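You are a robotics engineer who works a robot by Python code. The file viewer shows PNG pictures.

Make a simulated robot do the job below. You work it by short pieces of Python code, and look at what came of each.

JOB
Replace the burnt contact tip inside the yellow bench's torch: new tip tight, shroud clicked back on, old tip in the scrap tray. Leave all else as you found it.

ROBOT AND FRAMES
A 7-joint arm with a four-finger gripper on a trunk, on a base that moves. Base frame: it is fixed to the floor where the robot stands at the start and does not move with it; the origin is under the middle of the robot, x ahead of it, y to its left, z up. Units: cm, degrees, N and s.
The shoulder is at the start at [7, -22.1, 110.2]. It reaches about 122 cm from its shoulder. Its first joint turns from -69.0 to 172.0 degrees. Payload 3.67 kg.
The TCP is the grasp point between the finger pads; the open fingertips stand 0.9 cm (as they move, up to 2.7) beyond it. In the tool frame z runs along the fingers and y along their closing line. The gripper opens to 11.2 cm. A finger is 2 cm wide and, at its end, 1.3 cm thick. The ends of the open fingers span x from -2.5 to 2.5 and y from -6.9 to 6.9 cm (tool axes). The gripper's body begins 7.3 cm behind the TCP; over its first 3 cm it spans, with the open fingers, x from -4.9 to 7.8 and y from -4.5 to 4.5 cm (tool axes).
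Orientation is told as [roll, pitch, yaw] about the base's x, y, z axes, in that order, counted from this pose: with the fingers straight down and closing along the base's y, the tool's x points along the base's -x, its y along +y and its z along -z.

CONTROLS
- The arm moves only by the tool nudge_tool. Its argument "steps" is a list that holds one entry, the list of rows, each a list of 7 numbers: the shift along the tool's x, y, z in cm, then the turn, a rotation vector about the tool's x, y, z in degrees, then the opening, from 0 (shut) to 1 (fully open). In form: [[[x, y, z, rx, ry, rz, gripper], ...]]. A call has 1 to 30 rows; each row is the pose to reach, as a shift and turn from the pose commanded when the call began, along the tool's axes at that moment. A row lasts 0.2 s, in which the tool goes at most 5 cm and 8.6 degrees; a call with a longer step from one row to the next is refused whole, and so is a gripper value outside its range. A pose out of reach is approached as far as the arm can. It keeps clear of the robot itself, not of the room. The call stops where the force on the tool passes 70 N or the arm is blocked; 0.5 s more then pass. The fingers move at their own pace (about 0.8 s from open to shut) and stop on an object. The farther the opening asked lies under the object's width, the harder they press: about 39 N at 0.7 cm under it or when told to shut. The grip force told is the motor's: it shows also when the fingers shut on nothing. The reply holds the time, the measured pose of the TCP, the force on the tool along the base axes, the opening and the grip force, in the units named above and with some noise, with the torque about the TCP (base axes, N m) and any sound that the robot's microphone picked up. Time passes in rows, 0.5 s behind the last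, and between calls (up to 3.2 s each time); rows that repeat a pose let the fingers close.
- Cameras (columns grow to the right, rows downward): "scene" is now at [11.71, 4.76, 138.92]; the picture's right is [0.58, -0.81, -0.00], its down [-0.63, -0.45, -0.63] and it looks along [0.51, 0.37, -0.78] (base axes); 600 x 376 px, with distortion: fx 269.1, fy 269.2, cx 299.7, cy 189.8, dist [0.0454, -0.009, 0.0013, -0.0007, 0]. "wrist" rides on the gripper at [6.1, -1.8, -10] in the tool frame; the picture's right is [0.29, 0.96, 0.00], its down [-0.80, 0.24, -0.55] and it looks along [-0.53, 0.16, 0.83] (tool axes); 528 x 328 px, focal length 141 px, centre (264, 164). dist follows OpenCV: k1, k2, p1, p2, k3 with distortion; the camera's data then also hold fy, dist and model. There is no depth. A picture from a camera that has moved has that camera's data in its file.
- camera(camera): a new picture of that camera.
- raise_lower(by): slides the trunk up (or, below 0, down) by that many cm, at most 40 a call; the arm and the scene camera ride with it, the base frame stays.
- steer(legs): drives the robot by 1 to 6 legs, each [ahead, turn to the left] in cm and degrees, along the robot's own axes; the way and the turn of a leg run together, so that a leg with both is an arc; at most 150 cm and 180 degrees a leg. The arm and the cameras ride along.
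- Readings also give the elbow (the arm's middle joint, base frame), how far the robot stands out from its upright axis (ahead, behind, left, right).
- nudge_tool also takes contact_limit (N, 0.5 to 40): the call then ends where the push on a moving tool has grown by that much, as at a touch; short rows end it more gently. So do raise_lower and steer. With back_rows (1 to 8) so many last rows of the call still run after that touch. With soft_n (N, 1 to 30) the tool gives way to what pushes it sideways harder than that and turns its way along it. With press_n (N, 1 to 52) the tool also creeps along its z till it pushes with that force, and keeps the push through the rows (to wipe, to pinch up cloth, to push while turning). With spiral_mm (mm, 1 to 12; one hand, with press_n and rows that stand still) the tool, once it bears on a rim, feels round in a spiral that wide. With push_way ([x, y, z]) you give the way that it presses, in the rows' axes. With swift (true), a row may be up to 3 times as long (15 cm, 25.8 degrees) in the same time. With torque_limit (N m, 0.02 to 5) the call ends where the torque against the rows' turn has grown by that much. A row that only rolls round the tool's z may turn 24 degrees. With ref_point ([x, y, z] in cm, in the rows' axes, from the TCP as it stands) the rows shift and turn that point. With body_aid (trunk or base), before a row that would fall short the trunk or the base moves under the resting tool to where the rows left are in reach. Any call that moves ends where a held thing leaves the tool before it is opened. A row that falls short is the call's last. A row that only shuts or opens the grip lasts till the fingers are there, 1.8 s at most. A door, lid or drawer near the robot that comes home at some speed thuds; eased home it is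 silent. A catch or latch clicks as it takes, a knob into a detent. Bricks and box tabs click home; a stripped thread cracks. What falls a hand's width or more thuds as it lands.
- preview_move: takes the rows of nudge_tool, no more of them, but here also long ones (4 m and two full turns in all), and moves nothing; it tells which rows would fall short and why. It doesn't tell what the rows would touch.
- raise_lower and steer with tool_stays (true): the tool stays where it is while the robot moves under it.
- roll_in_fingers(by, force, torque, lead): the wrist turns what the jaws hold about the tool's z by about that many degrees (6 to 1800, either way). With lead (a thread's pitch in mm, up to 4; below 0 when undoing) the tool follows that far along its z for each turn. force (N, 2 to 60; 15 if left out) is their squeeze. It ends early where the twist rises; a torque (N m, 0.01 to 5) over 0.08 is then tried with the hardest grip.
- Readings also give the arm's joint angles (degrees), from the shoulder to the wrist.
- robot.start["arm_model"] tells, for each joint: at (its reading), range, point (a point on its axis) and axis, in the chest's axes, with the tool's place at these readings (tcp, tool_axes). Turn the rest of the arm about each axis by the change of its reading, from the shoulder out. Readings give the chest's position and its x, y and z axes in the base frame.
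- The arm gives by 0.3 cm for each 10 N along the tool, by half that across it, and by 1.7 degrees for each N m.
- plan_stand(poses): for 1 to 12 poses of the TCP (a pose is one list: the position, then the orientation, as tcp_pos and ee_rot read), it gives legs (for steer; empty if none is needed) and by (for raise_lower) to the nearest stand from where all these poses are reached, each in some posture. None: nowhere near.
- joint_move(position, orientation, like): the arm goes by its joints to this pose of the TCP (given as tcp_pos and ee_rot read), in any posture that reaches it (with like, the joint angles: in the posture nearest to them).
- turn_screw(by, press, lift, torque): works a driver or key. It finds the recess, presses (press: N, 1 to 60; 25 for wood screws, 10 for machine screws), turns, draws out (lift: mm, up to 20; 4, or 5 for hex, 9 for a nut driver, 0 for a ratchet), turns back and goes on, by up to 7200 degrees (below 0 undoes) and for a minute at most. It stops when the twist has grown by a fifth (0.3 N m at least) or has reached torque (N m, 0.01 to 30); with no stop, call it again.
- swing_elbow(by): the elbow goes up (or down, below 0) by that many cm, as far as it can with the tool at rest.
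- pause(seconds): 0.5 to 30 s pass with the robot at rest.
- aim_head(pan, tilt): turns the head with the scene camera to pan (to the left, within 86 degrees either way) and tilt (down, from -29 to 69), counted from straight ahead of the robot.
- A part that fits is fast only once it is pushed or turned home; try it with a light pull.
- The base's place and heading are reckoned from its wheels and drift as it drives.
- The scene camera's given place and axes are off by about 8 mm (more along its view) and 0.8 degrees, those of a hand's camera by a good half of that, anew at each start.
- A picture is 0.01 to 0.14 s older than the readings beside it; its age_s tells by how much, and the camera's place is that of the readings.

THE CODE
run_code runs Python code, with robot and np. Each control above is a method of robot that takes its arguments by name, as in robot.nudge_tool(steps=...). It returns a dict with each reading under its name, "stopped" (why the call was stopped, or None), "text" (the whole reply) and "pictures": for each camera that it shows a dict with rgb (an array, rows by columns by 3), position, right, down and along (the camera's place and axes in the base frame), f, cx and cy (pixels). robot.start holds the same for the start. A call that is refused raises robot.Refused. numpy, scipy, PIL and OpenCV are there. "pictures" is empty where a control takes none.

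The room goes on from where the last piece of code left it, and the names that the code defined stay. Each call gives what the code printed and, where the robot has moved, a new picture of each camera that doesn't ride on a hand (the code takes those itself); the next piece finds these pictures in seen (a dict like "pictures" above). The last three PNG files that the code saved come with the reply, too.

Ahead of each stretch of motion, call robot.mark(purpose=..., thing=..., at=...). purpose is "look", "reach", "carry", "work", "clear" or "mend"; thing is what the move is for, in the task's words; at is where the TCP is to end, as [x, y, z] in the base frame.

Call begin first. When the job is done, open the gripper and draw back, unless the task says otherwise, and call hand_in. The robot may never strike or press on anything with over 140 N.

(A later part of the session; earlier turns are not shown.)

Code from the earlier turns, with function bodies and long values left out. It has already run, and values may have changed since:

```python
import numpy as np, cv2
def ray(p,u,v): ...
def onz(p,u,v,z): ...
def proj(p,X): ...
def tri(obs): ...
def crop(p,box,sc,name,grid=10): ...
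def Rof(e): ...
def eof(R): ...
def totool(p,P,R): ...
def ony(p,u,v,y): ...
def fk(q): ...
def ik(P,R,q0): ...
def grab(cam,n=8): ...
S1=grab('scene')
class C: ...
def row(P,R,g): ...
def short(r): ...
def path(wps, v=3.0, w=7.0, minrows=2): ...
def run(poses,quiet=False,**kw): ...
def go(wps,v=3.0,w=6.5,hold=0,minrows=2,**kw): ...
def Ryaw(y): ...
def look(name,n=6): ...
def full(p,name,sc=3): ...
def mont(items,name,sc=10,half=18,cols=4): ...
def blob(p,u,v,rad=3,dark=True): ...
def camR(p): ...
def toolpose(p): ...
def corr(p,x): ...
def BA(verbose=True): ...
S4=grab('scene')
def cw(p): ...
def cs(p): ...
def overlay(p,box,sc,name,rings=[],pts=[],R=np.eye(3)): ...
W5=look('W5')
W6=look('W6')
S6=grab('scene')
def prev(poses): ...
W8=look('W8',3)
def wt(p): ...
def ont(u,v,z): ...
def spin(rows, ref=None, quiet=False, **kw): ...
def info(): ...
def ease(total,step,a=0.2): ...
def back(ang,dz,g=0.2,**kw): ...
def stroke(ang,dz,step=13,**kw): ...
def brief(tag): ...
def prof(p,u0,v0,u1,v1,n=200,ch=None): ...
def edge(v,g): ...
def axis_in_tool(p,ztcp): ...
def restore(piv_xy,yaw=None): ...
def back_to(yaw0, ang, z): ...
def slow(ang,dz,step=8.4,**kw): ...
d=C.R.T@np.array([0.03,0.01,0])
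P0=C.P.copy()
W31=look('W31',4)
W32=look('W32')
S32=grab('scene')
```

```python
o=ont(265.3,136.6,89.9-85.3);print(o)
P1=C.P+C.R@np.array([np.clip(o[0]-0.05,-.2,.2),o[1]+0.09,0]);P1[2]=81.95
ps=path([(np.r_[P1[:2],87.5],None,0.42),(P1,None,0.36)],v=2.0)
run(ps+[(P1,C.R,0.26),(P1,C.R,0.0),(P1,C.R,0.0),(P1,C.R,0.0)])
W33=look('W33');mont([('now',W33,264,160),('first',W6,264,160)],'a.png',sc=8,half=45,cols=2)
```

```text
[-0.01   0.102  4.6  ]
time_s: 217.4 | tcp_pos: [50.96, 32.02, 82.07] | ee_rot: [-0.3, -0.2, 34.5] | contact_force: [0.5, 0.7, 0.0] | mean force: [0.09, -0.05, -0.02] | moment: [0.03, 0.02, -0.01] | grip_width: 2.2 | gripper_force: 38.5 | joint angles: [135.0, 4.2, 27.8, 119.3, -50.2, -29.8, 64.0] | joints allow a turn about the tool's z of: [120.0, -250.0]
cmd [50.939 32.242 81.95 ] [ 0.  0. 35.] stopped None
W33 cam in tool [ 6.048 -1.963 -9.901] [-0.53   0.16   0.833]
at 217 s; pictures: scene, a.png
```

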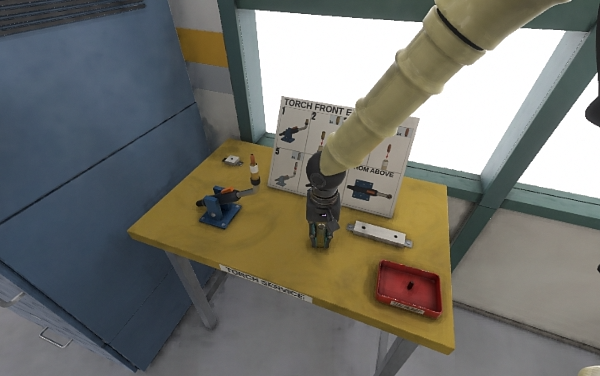

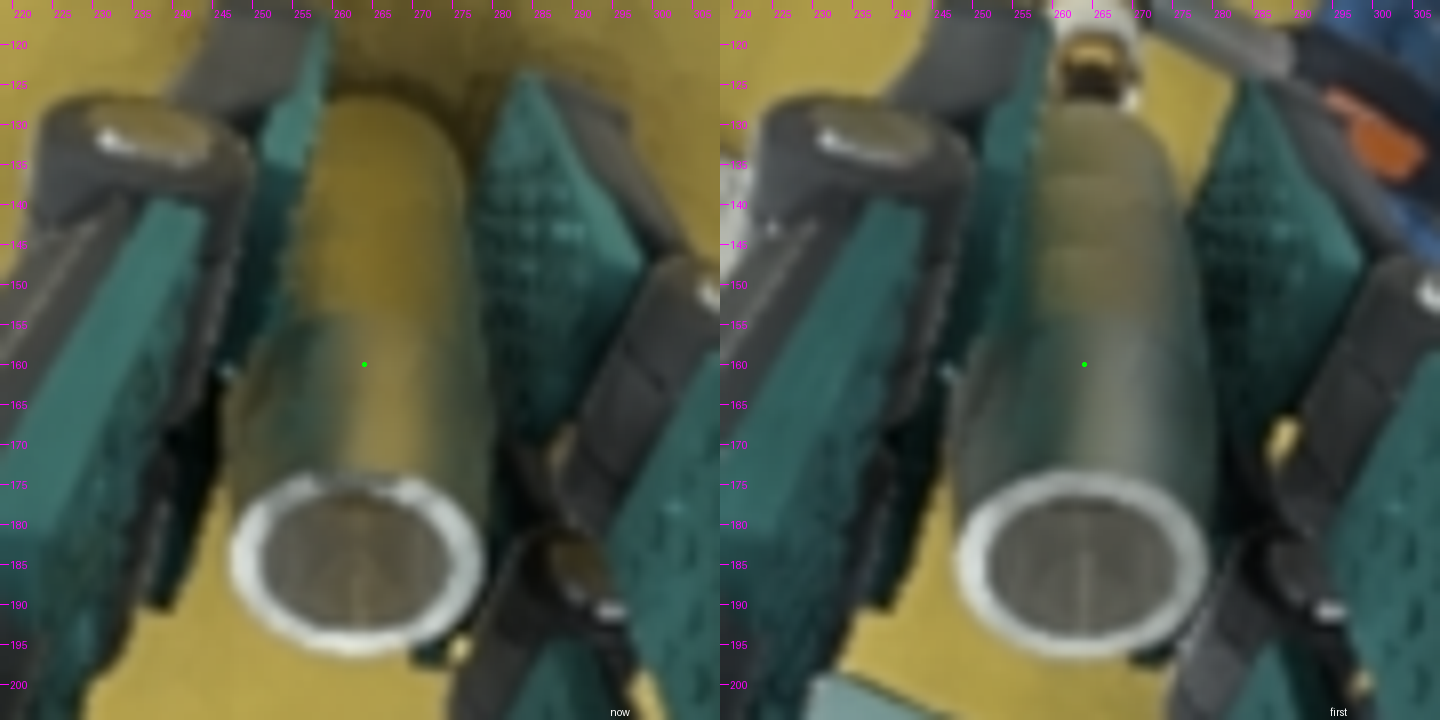

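```python
robot.mark(purpose='carry',thing='shroud',at=[45.4,49.2,101])
go([(C.P+[0,0,8],None,0),([50,35,103],None,0),([47,44.5,110.3],None,0),([45.36,49.26,109.9],None,0)],v=3.4,hold=1)
W34=look('W34');mont([('now',W34,264,120),('first',W6,264,120)],'a.png',sc=16,half=22,cols=2)
S34=grab('scene');mont([('now',S34,252,155),('first',S6,252,155)],'b.png',sc=12,half=30,cols=2)
print(toolpose(W34)[0],toolpose(W6)[0])
```

```text
time_s: 220.9 | tcp_pos: [45.53, 49.01, 109.72] | ee_rot: [-0.3, -0.2, 34.5] | contact_force: [0.4, -0.1, -0.6] | moment: [-0.02, 0.02, 0.03] | grip_width: 2.2 | gripper_force: 39.0 | joint angles: [144.5, 1.6, 47.5, 96.4, -30.4, -62.5, 56.3] | joints allow a turn about the tool's z of: [100.0, -250.0]
cmd [ 45.36  49.26 109.9 ] [ 0.  0. 35.] stopped None
W34 cam in tool [ 5.982 -1.85  -9.931] [-0.53   0.16   0.833]
[ 45.645  49.057 109.666] [ 45.415  49.143 109.953]
at 221 s; pictures: scene, a.png, b.png
```

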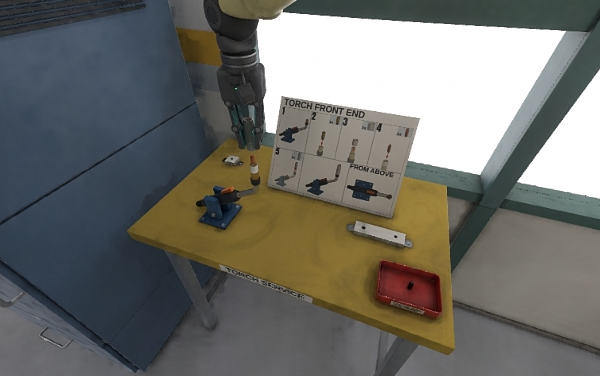

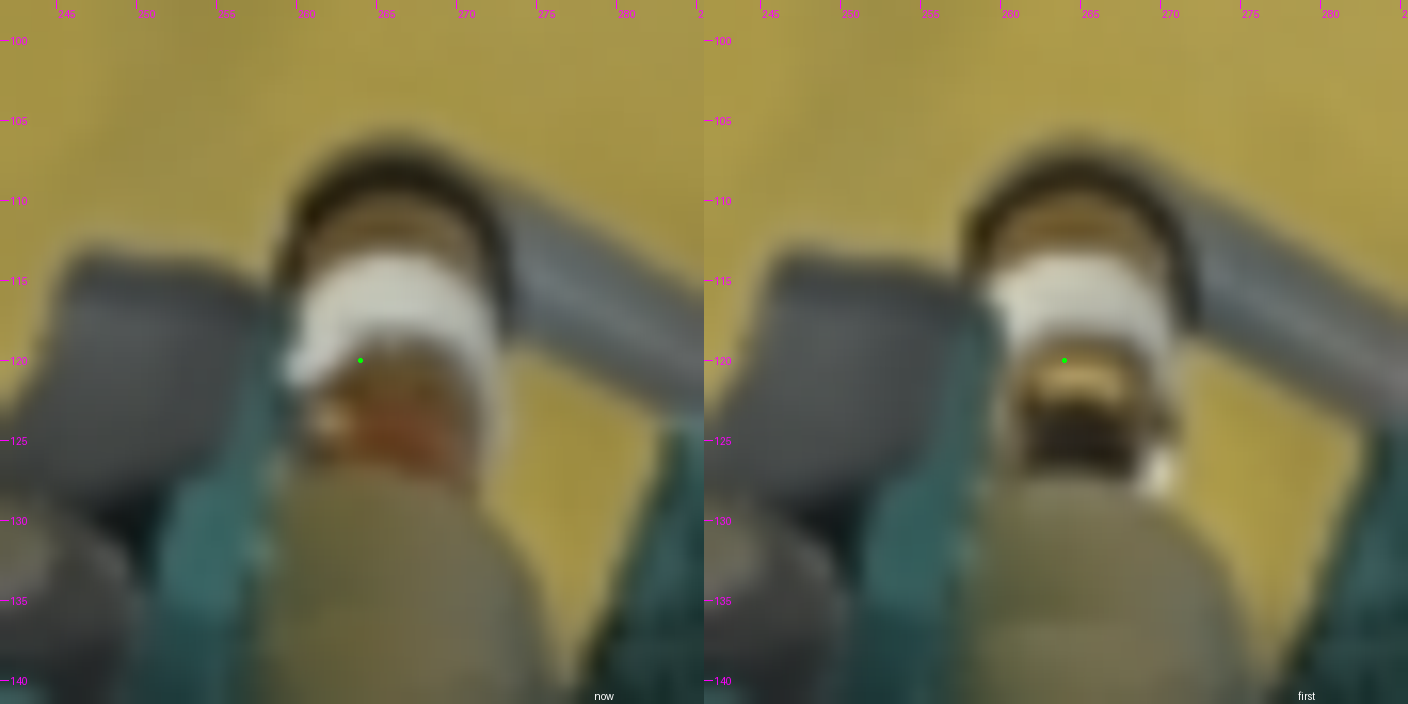

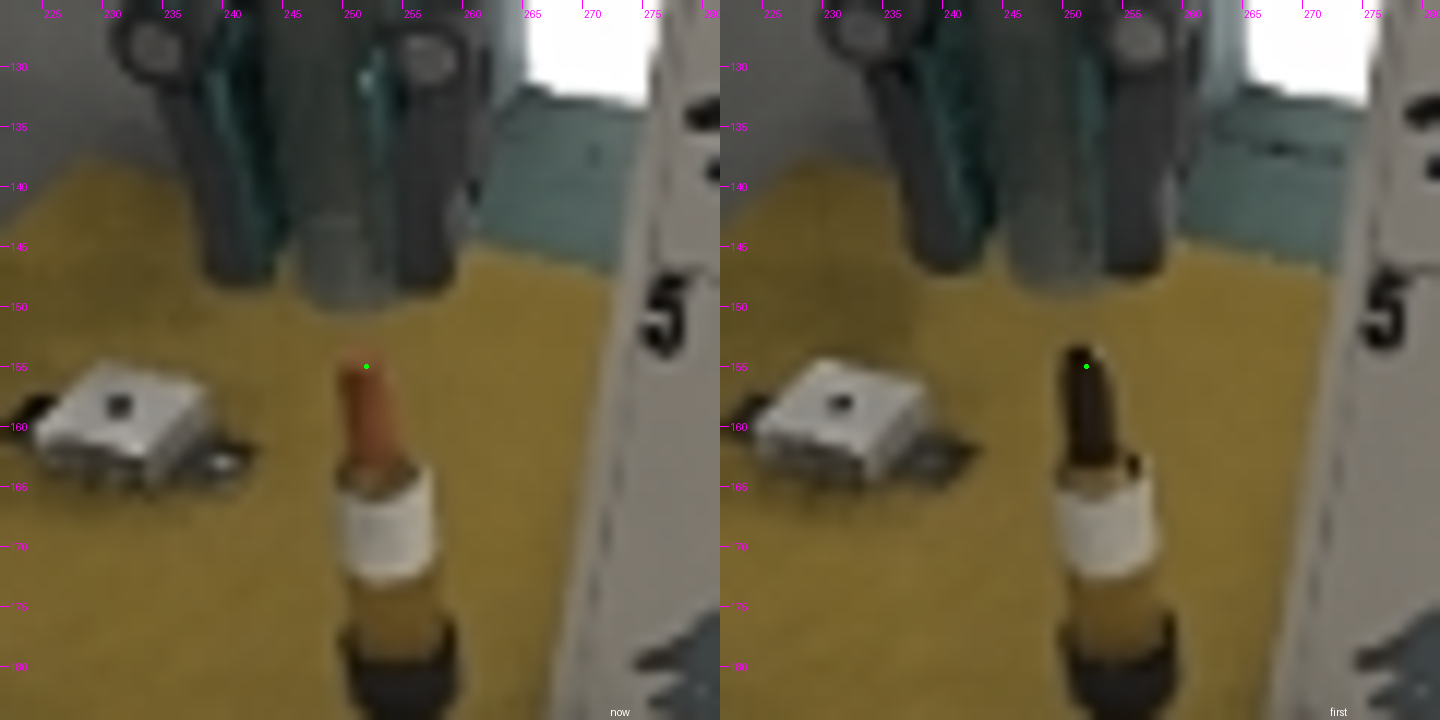

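```python
P1=C.P+C.R@np.array([0.04,0.12,0])
zs=[109.5,109,108.5,108,107.5,107,106.5,106,105.6,105.3,105,104.7,104.3,103.9,103.5,103.1,102.7,102.3,101.9,101.6,101.3,101.0,100.8]
run([(np.r_[P1[:2],z],C.R,0) for z in zs],contact_limit=6)
SHXY=P1[:2].copy()
W35=look('W35');mont([('now',W35,264,150),('first',W5,264,150)],'a.png',sc=7,half=50,cols=2)
S35=grab('scene');mont([('now',S35,252,165),('first',S4,252,165)],'b.png',sc=12,half=30,cols=2)
```

```text
time_s: 225.7 | tcp_pos: [45.35, 49.34, 101.65] | ee_rot: [-0.4, -0.2, 34.6] | contact_force: [2.8, -3.6, -2.1] | moment: [-0.09, -0.07, -0.01] | grip_width: 2.2 | gripper_force: 38.6 | joint angles: [141.0, -1.1, 44.7, 99.1, -32.5, -55.3, 58.0] | joints allow a turn about the tool's z of: [80.0, -250.0] | stopped in row 21: the force on the tool changed by as much as was asked; the commanded pose now lies on the row's line, as far along as the tool got
cmd [ 45.35  49.34 101.65] [-0.4 -0.2 34.6] stopped stopped in row 21: the force on the tool changed by as much as was asked; the commanded pose now lies on the row's line, as far along as the tool got
W35 cam in tool [  6.049  -1.741 -10.119] [-0.529  0.16   0.833]
at 226 s; pictures: scene, a.png, b.png
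```

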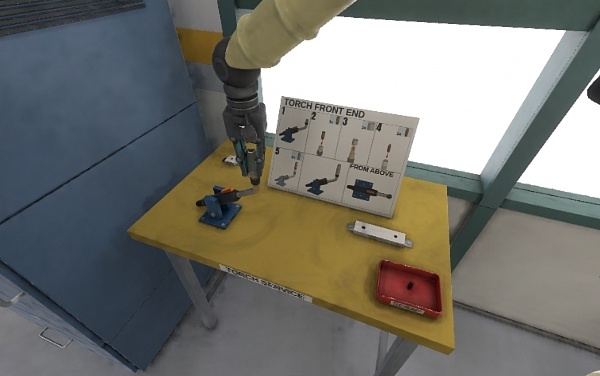

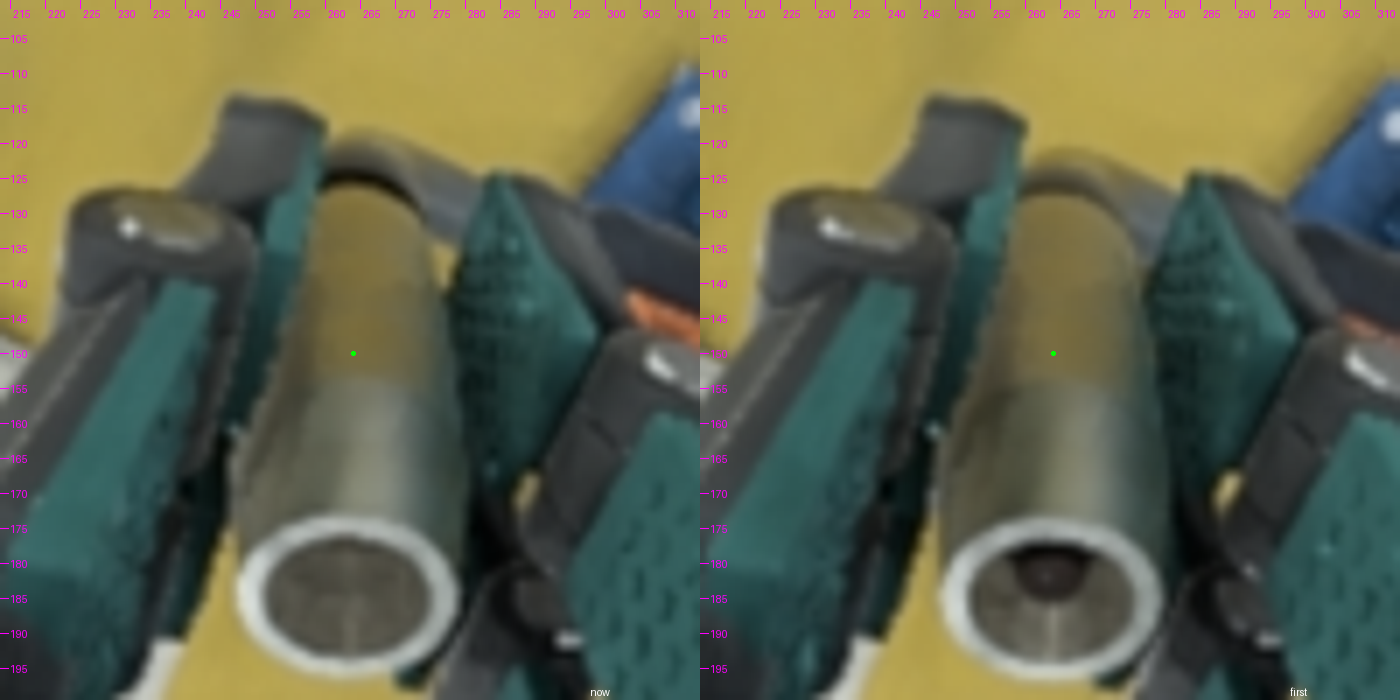

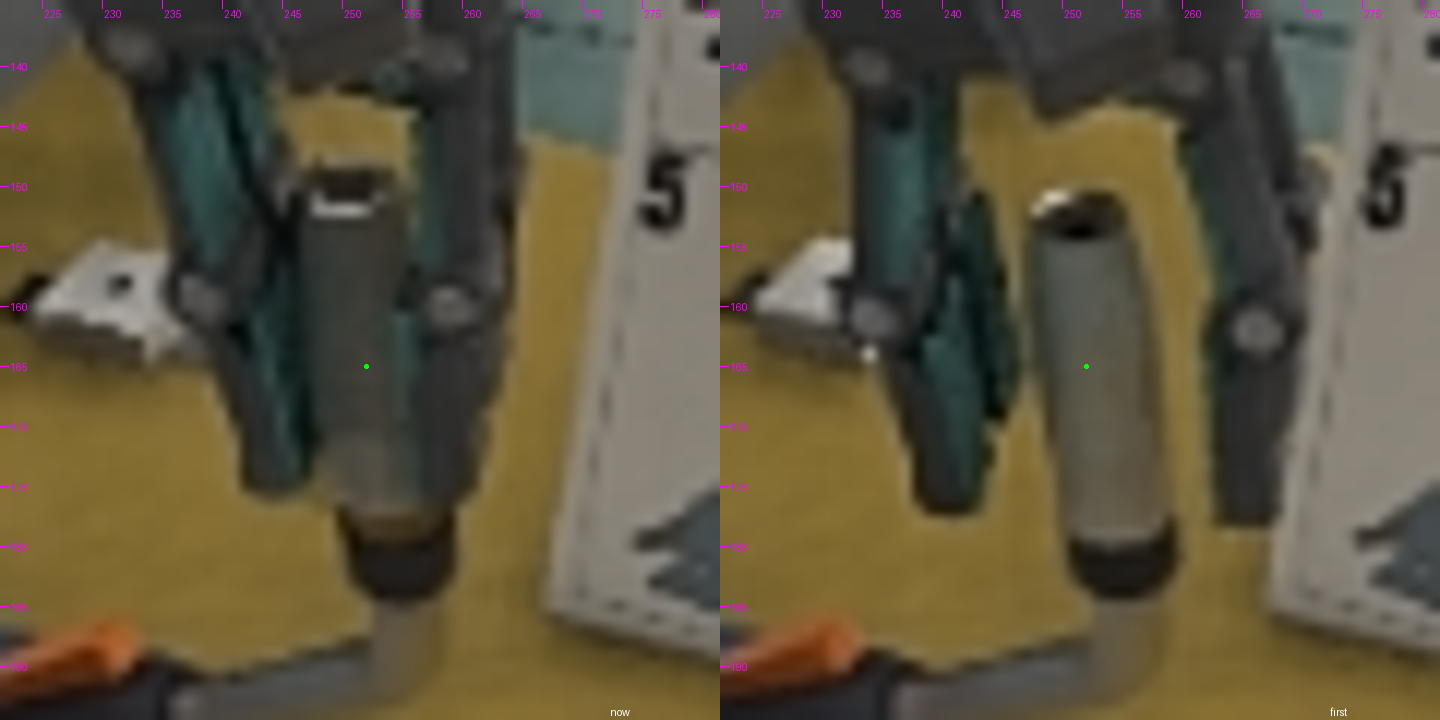

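```python
restore_xy=SHXY.copy();C.R=Ryaw(35);C.P=np.r_[SHXY,101.6]
robot.mark(purpose='work',thing='shroud',at=[45.4,49.2,100.75])
xy=SHXY+[0.08,-0.1]
run([(np.r_[xy,z],C.R,0) for z in [101.55,101.35,101.15,100.95,100.75,100.55,100.4,100.25,100.1,100.0,100.0,100.0]],contact_limit=32)
W36=look('W36');mont([('now',W36,264,150),('first',W5,264,150)],'a.png',sc=7,half=50,cols=2)
S36=grab('scene');mont([('now',S36,252,165),('first',S4,252,165)],'b.png',sc=12,half=30,cols=2)
```

```text
time_s: 228.2 | tcp_pos: [45.35, 49.24, 100.92] | ee_rot: [-0.2, -0.5, 34.6] | contact_force: [4.6, 3.4, 14.1] | mean force: [4.71, 3.27, 14.37] | moment: [-0.04, -0.12, 0.0] | grip_width: 2.2 | gripper_force: 38.4 | joint angles: [140.8, -1.3, 44.2, 99.8, -32.7, -53.8, 58.3] | joints allow a turn about the tool's z of: [70.0, -250.0] | heard: snap
cmd [ 45.338  49.235 100.   ] [ 0.  0. 35.] stopped None
W36 cam in tool [ 6.006 -1.858 -9.976] [-0.532  0.159  0.832]
at 228 s; pictures: scene, a.png, b.png
```

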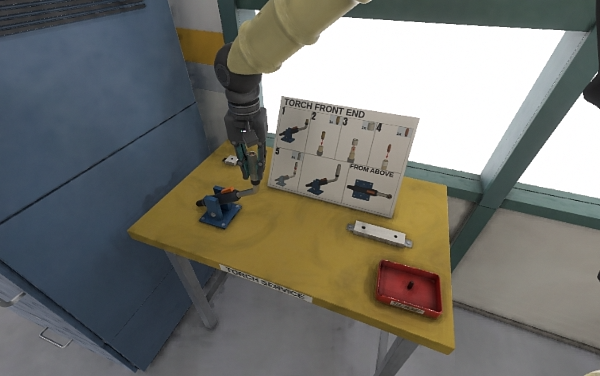

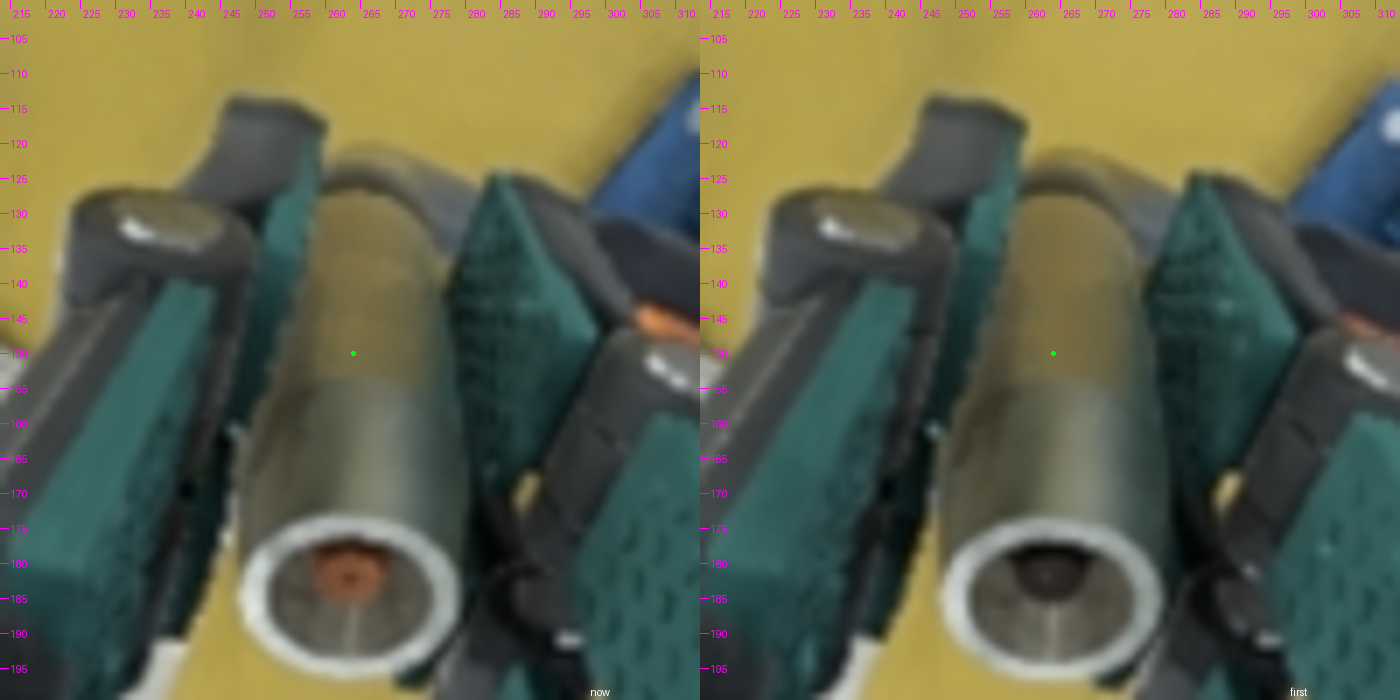

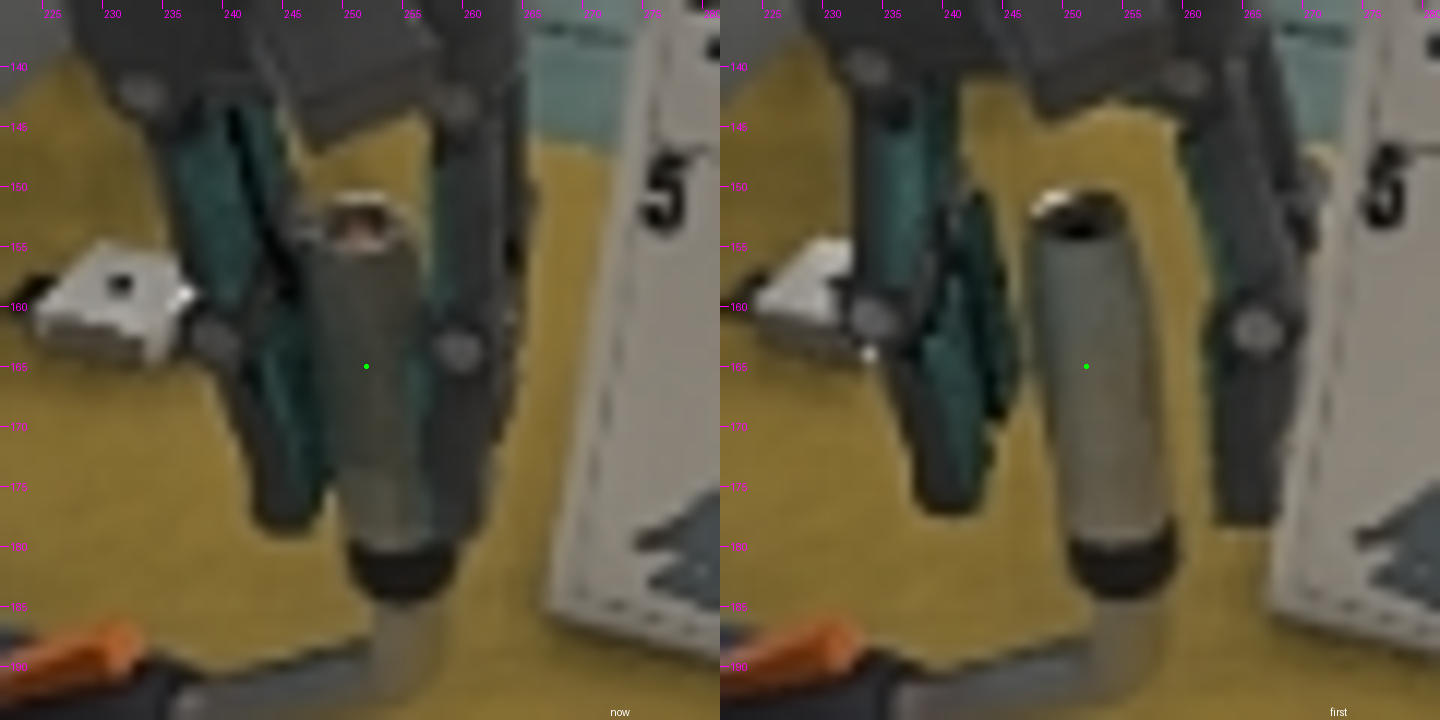

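```python
P0=C.P.copy()
run([(P0+[0.02,0.02,z],C.R,0) for z in [0.25,0.45,0.58,0.58,0.58]])
```

```text
time_s: 229.3 | tcp_pos: [45.35, 49.24, 100.92] | ee_rot: [-0.2, -0.5, 34.6] | contact_force: [1.6, 2.0, 2.4] | mean force: [1.27, 2.37, 2.75] | moment: [0.07, -0.15, -0.03] | grip_width: 2.2 | gripper_force: 39.7 | joint angles: [140.8, -1.3, 44.1, 99.8, -32.6, -53.8, 58.2] | joints allow a turn about the tool's z of: [80.0, -250.0]
cmd [ 45.358  49.255 100.58 ] [ 0.  0. 35.] stopped None
at 229 s; pictures: scene
```

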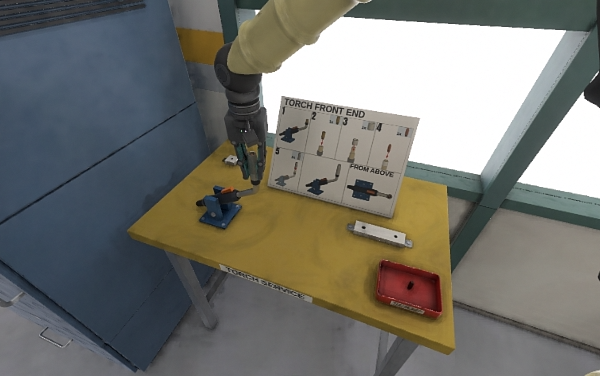

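```python
P0=C.P.copy()
run([(P0+[0,0,z],C.R,0) for z in [0.18,0.3,0.3,0.3]])
if C.r['mean force'][2]<-1.5 and 'heard' not in C.r['text']:
    robot.mark(purpose='clear',thing='shroud',at=[44,30,116])
    P0=C.P.copy()
    ps=[(P0,C.R,0.42)]+path([(P0+[0,0,9],None,0.6),([45,42,114],None,0.9),([44,30,116],None,1.0)],v=3.2)
    ps=[(p,R,max(g,0.42)) for p,R,g in ps]
    run(ps)
    SF=grab('scene');WF=look('WF')
    mont([('end',SF,240,180),('start',S1,240,180)],'a.png',sc=7,half=52,cols=2)
    mont([('end',SF,395,265),('start',S1,395,265)],'b.png',sc=6,half=60,cols=2)
    full(WF,'c.png')
```

```text
time_s: 230.2 | tcp_pos: [45.36, 49.25, 100.92] | ee_rot: [-0.2, -0.4, 34.6] | contact_force: [-2.4, 3.7, -7.2] | mean force: [-2.27, 1.98, -7.06] | moment: [0.09, -0.08, -0.05] | grip_width: 2.2 | gripper_force: 38.5 | joint angles: [140.8, -1.2, 44.1, 99.8, -32.5, -53.9, 58.0] | joints allow a turn about the tool's z of: [80.0, -250.0]
cmd [ 45.358  49.255 100.88 ] [ 0.  0. 35.] stopped None
time_s: 234.3 | tcp_pos: [44.04, 29.87, 116.24] | ee_rot: [-0.2, -0.3, 34.6] | contact_force: [-0.9, 0.5, -0.1] | moment: [-0.02, 0.01, -0.05] | grip_width: 10.97 | gripper_force: 0.0 | joint angles: [160.2, 18.2, 45.1, 117.4, -30.2, -64.0, 55.7] | joints allow a turn about the tool's z of: [130.0, -260.0]
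cmd [ 44.  30. 116.] [ 0.  0. 35.] stopped None
WF cam in tool [  6.181  -1.834 -10.086] [-0.529  0.161  0.833]
at 234 s; pictures: scene, a.png, b.png, c.png
```

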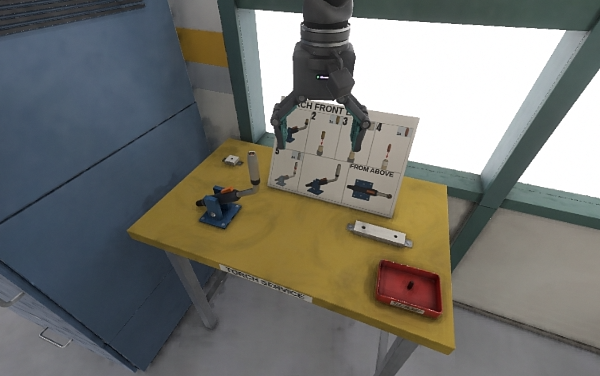

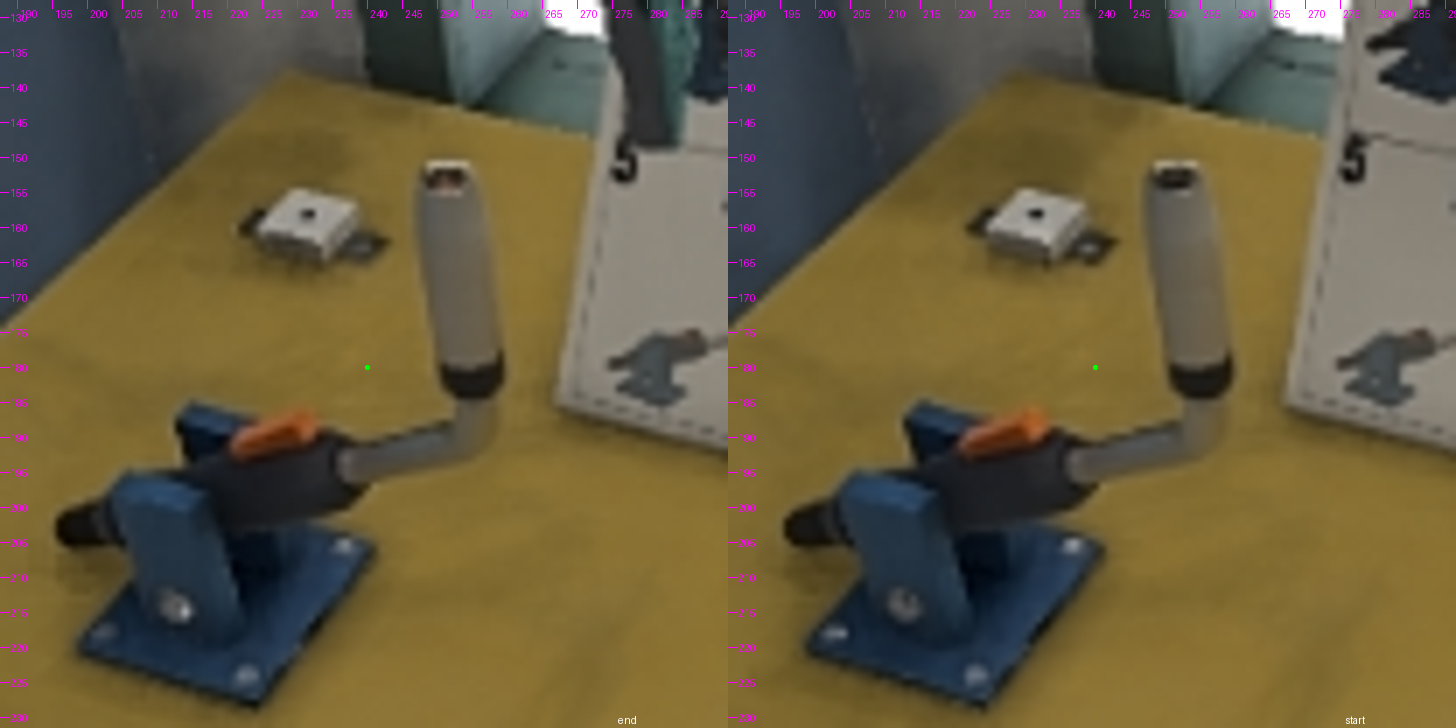

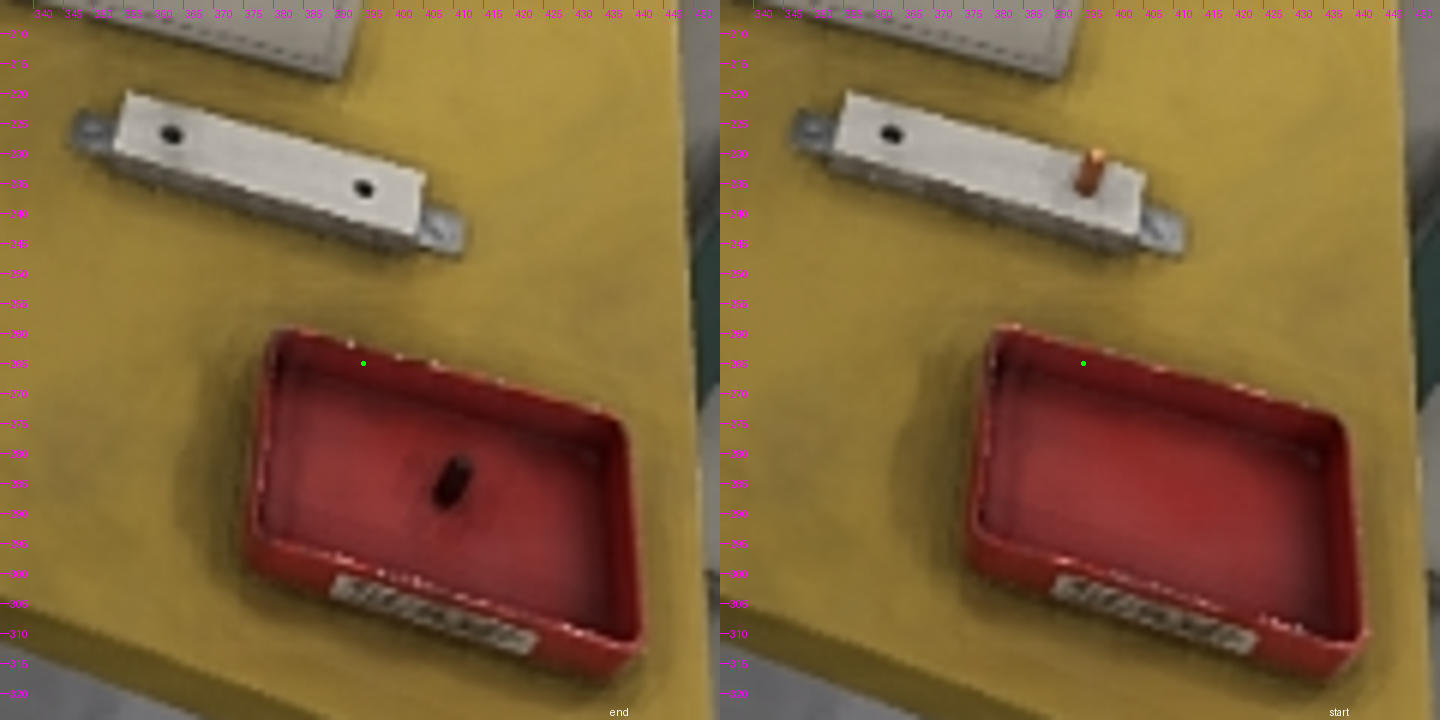

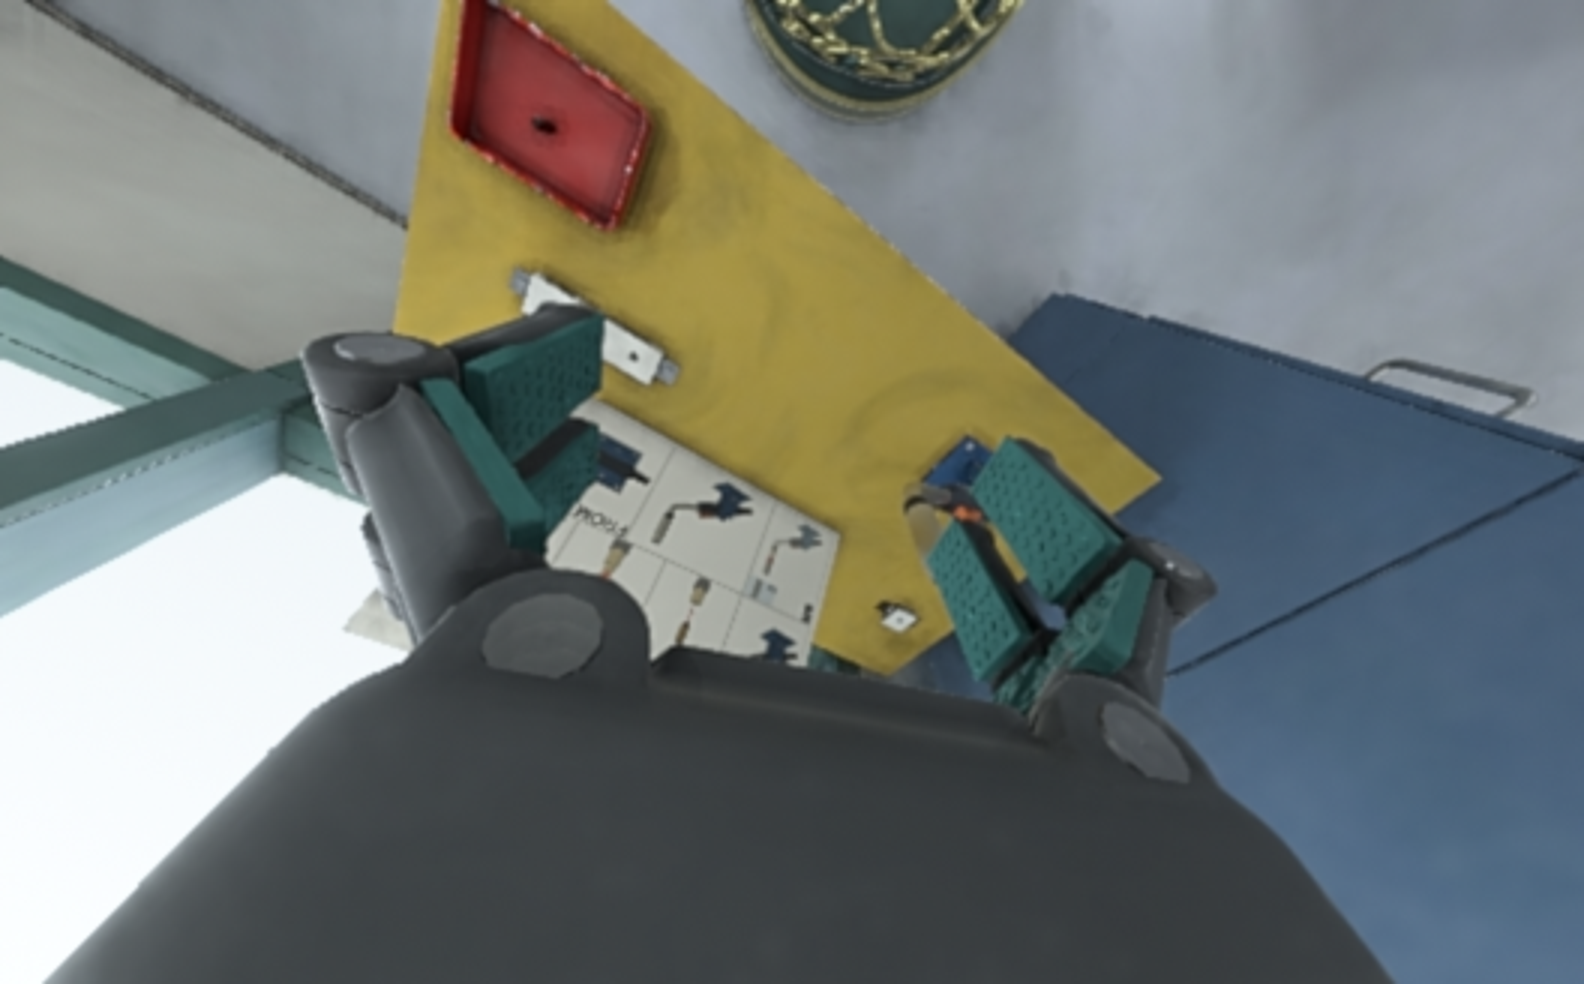

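Request:
hand_in()

```text
Handed in.
```

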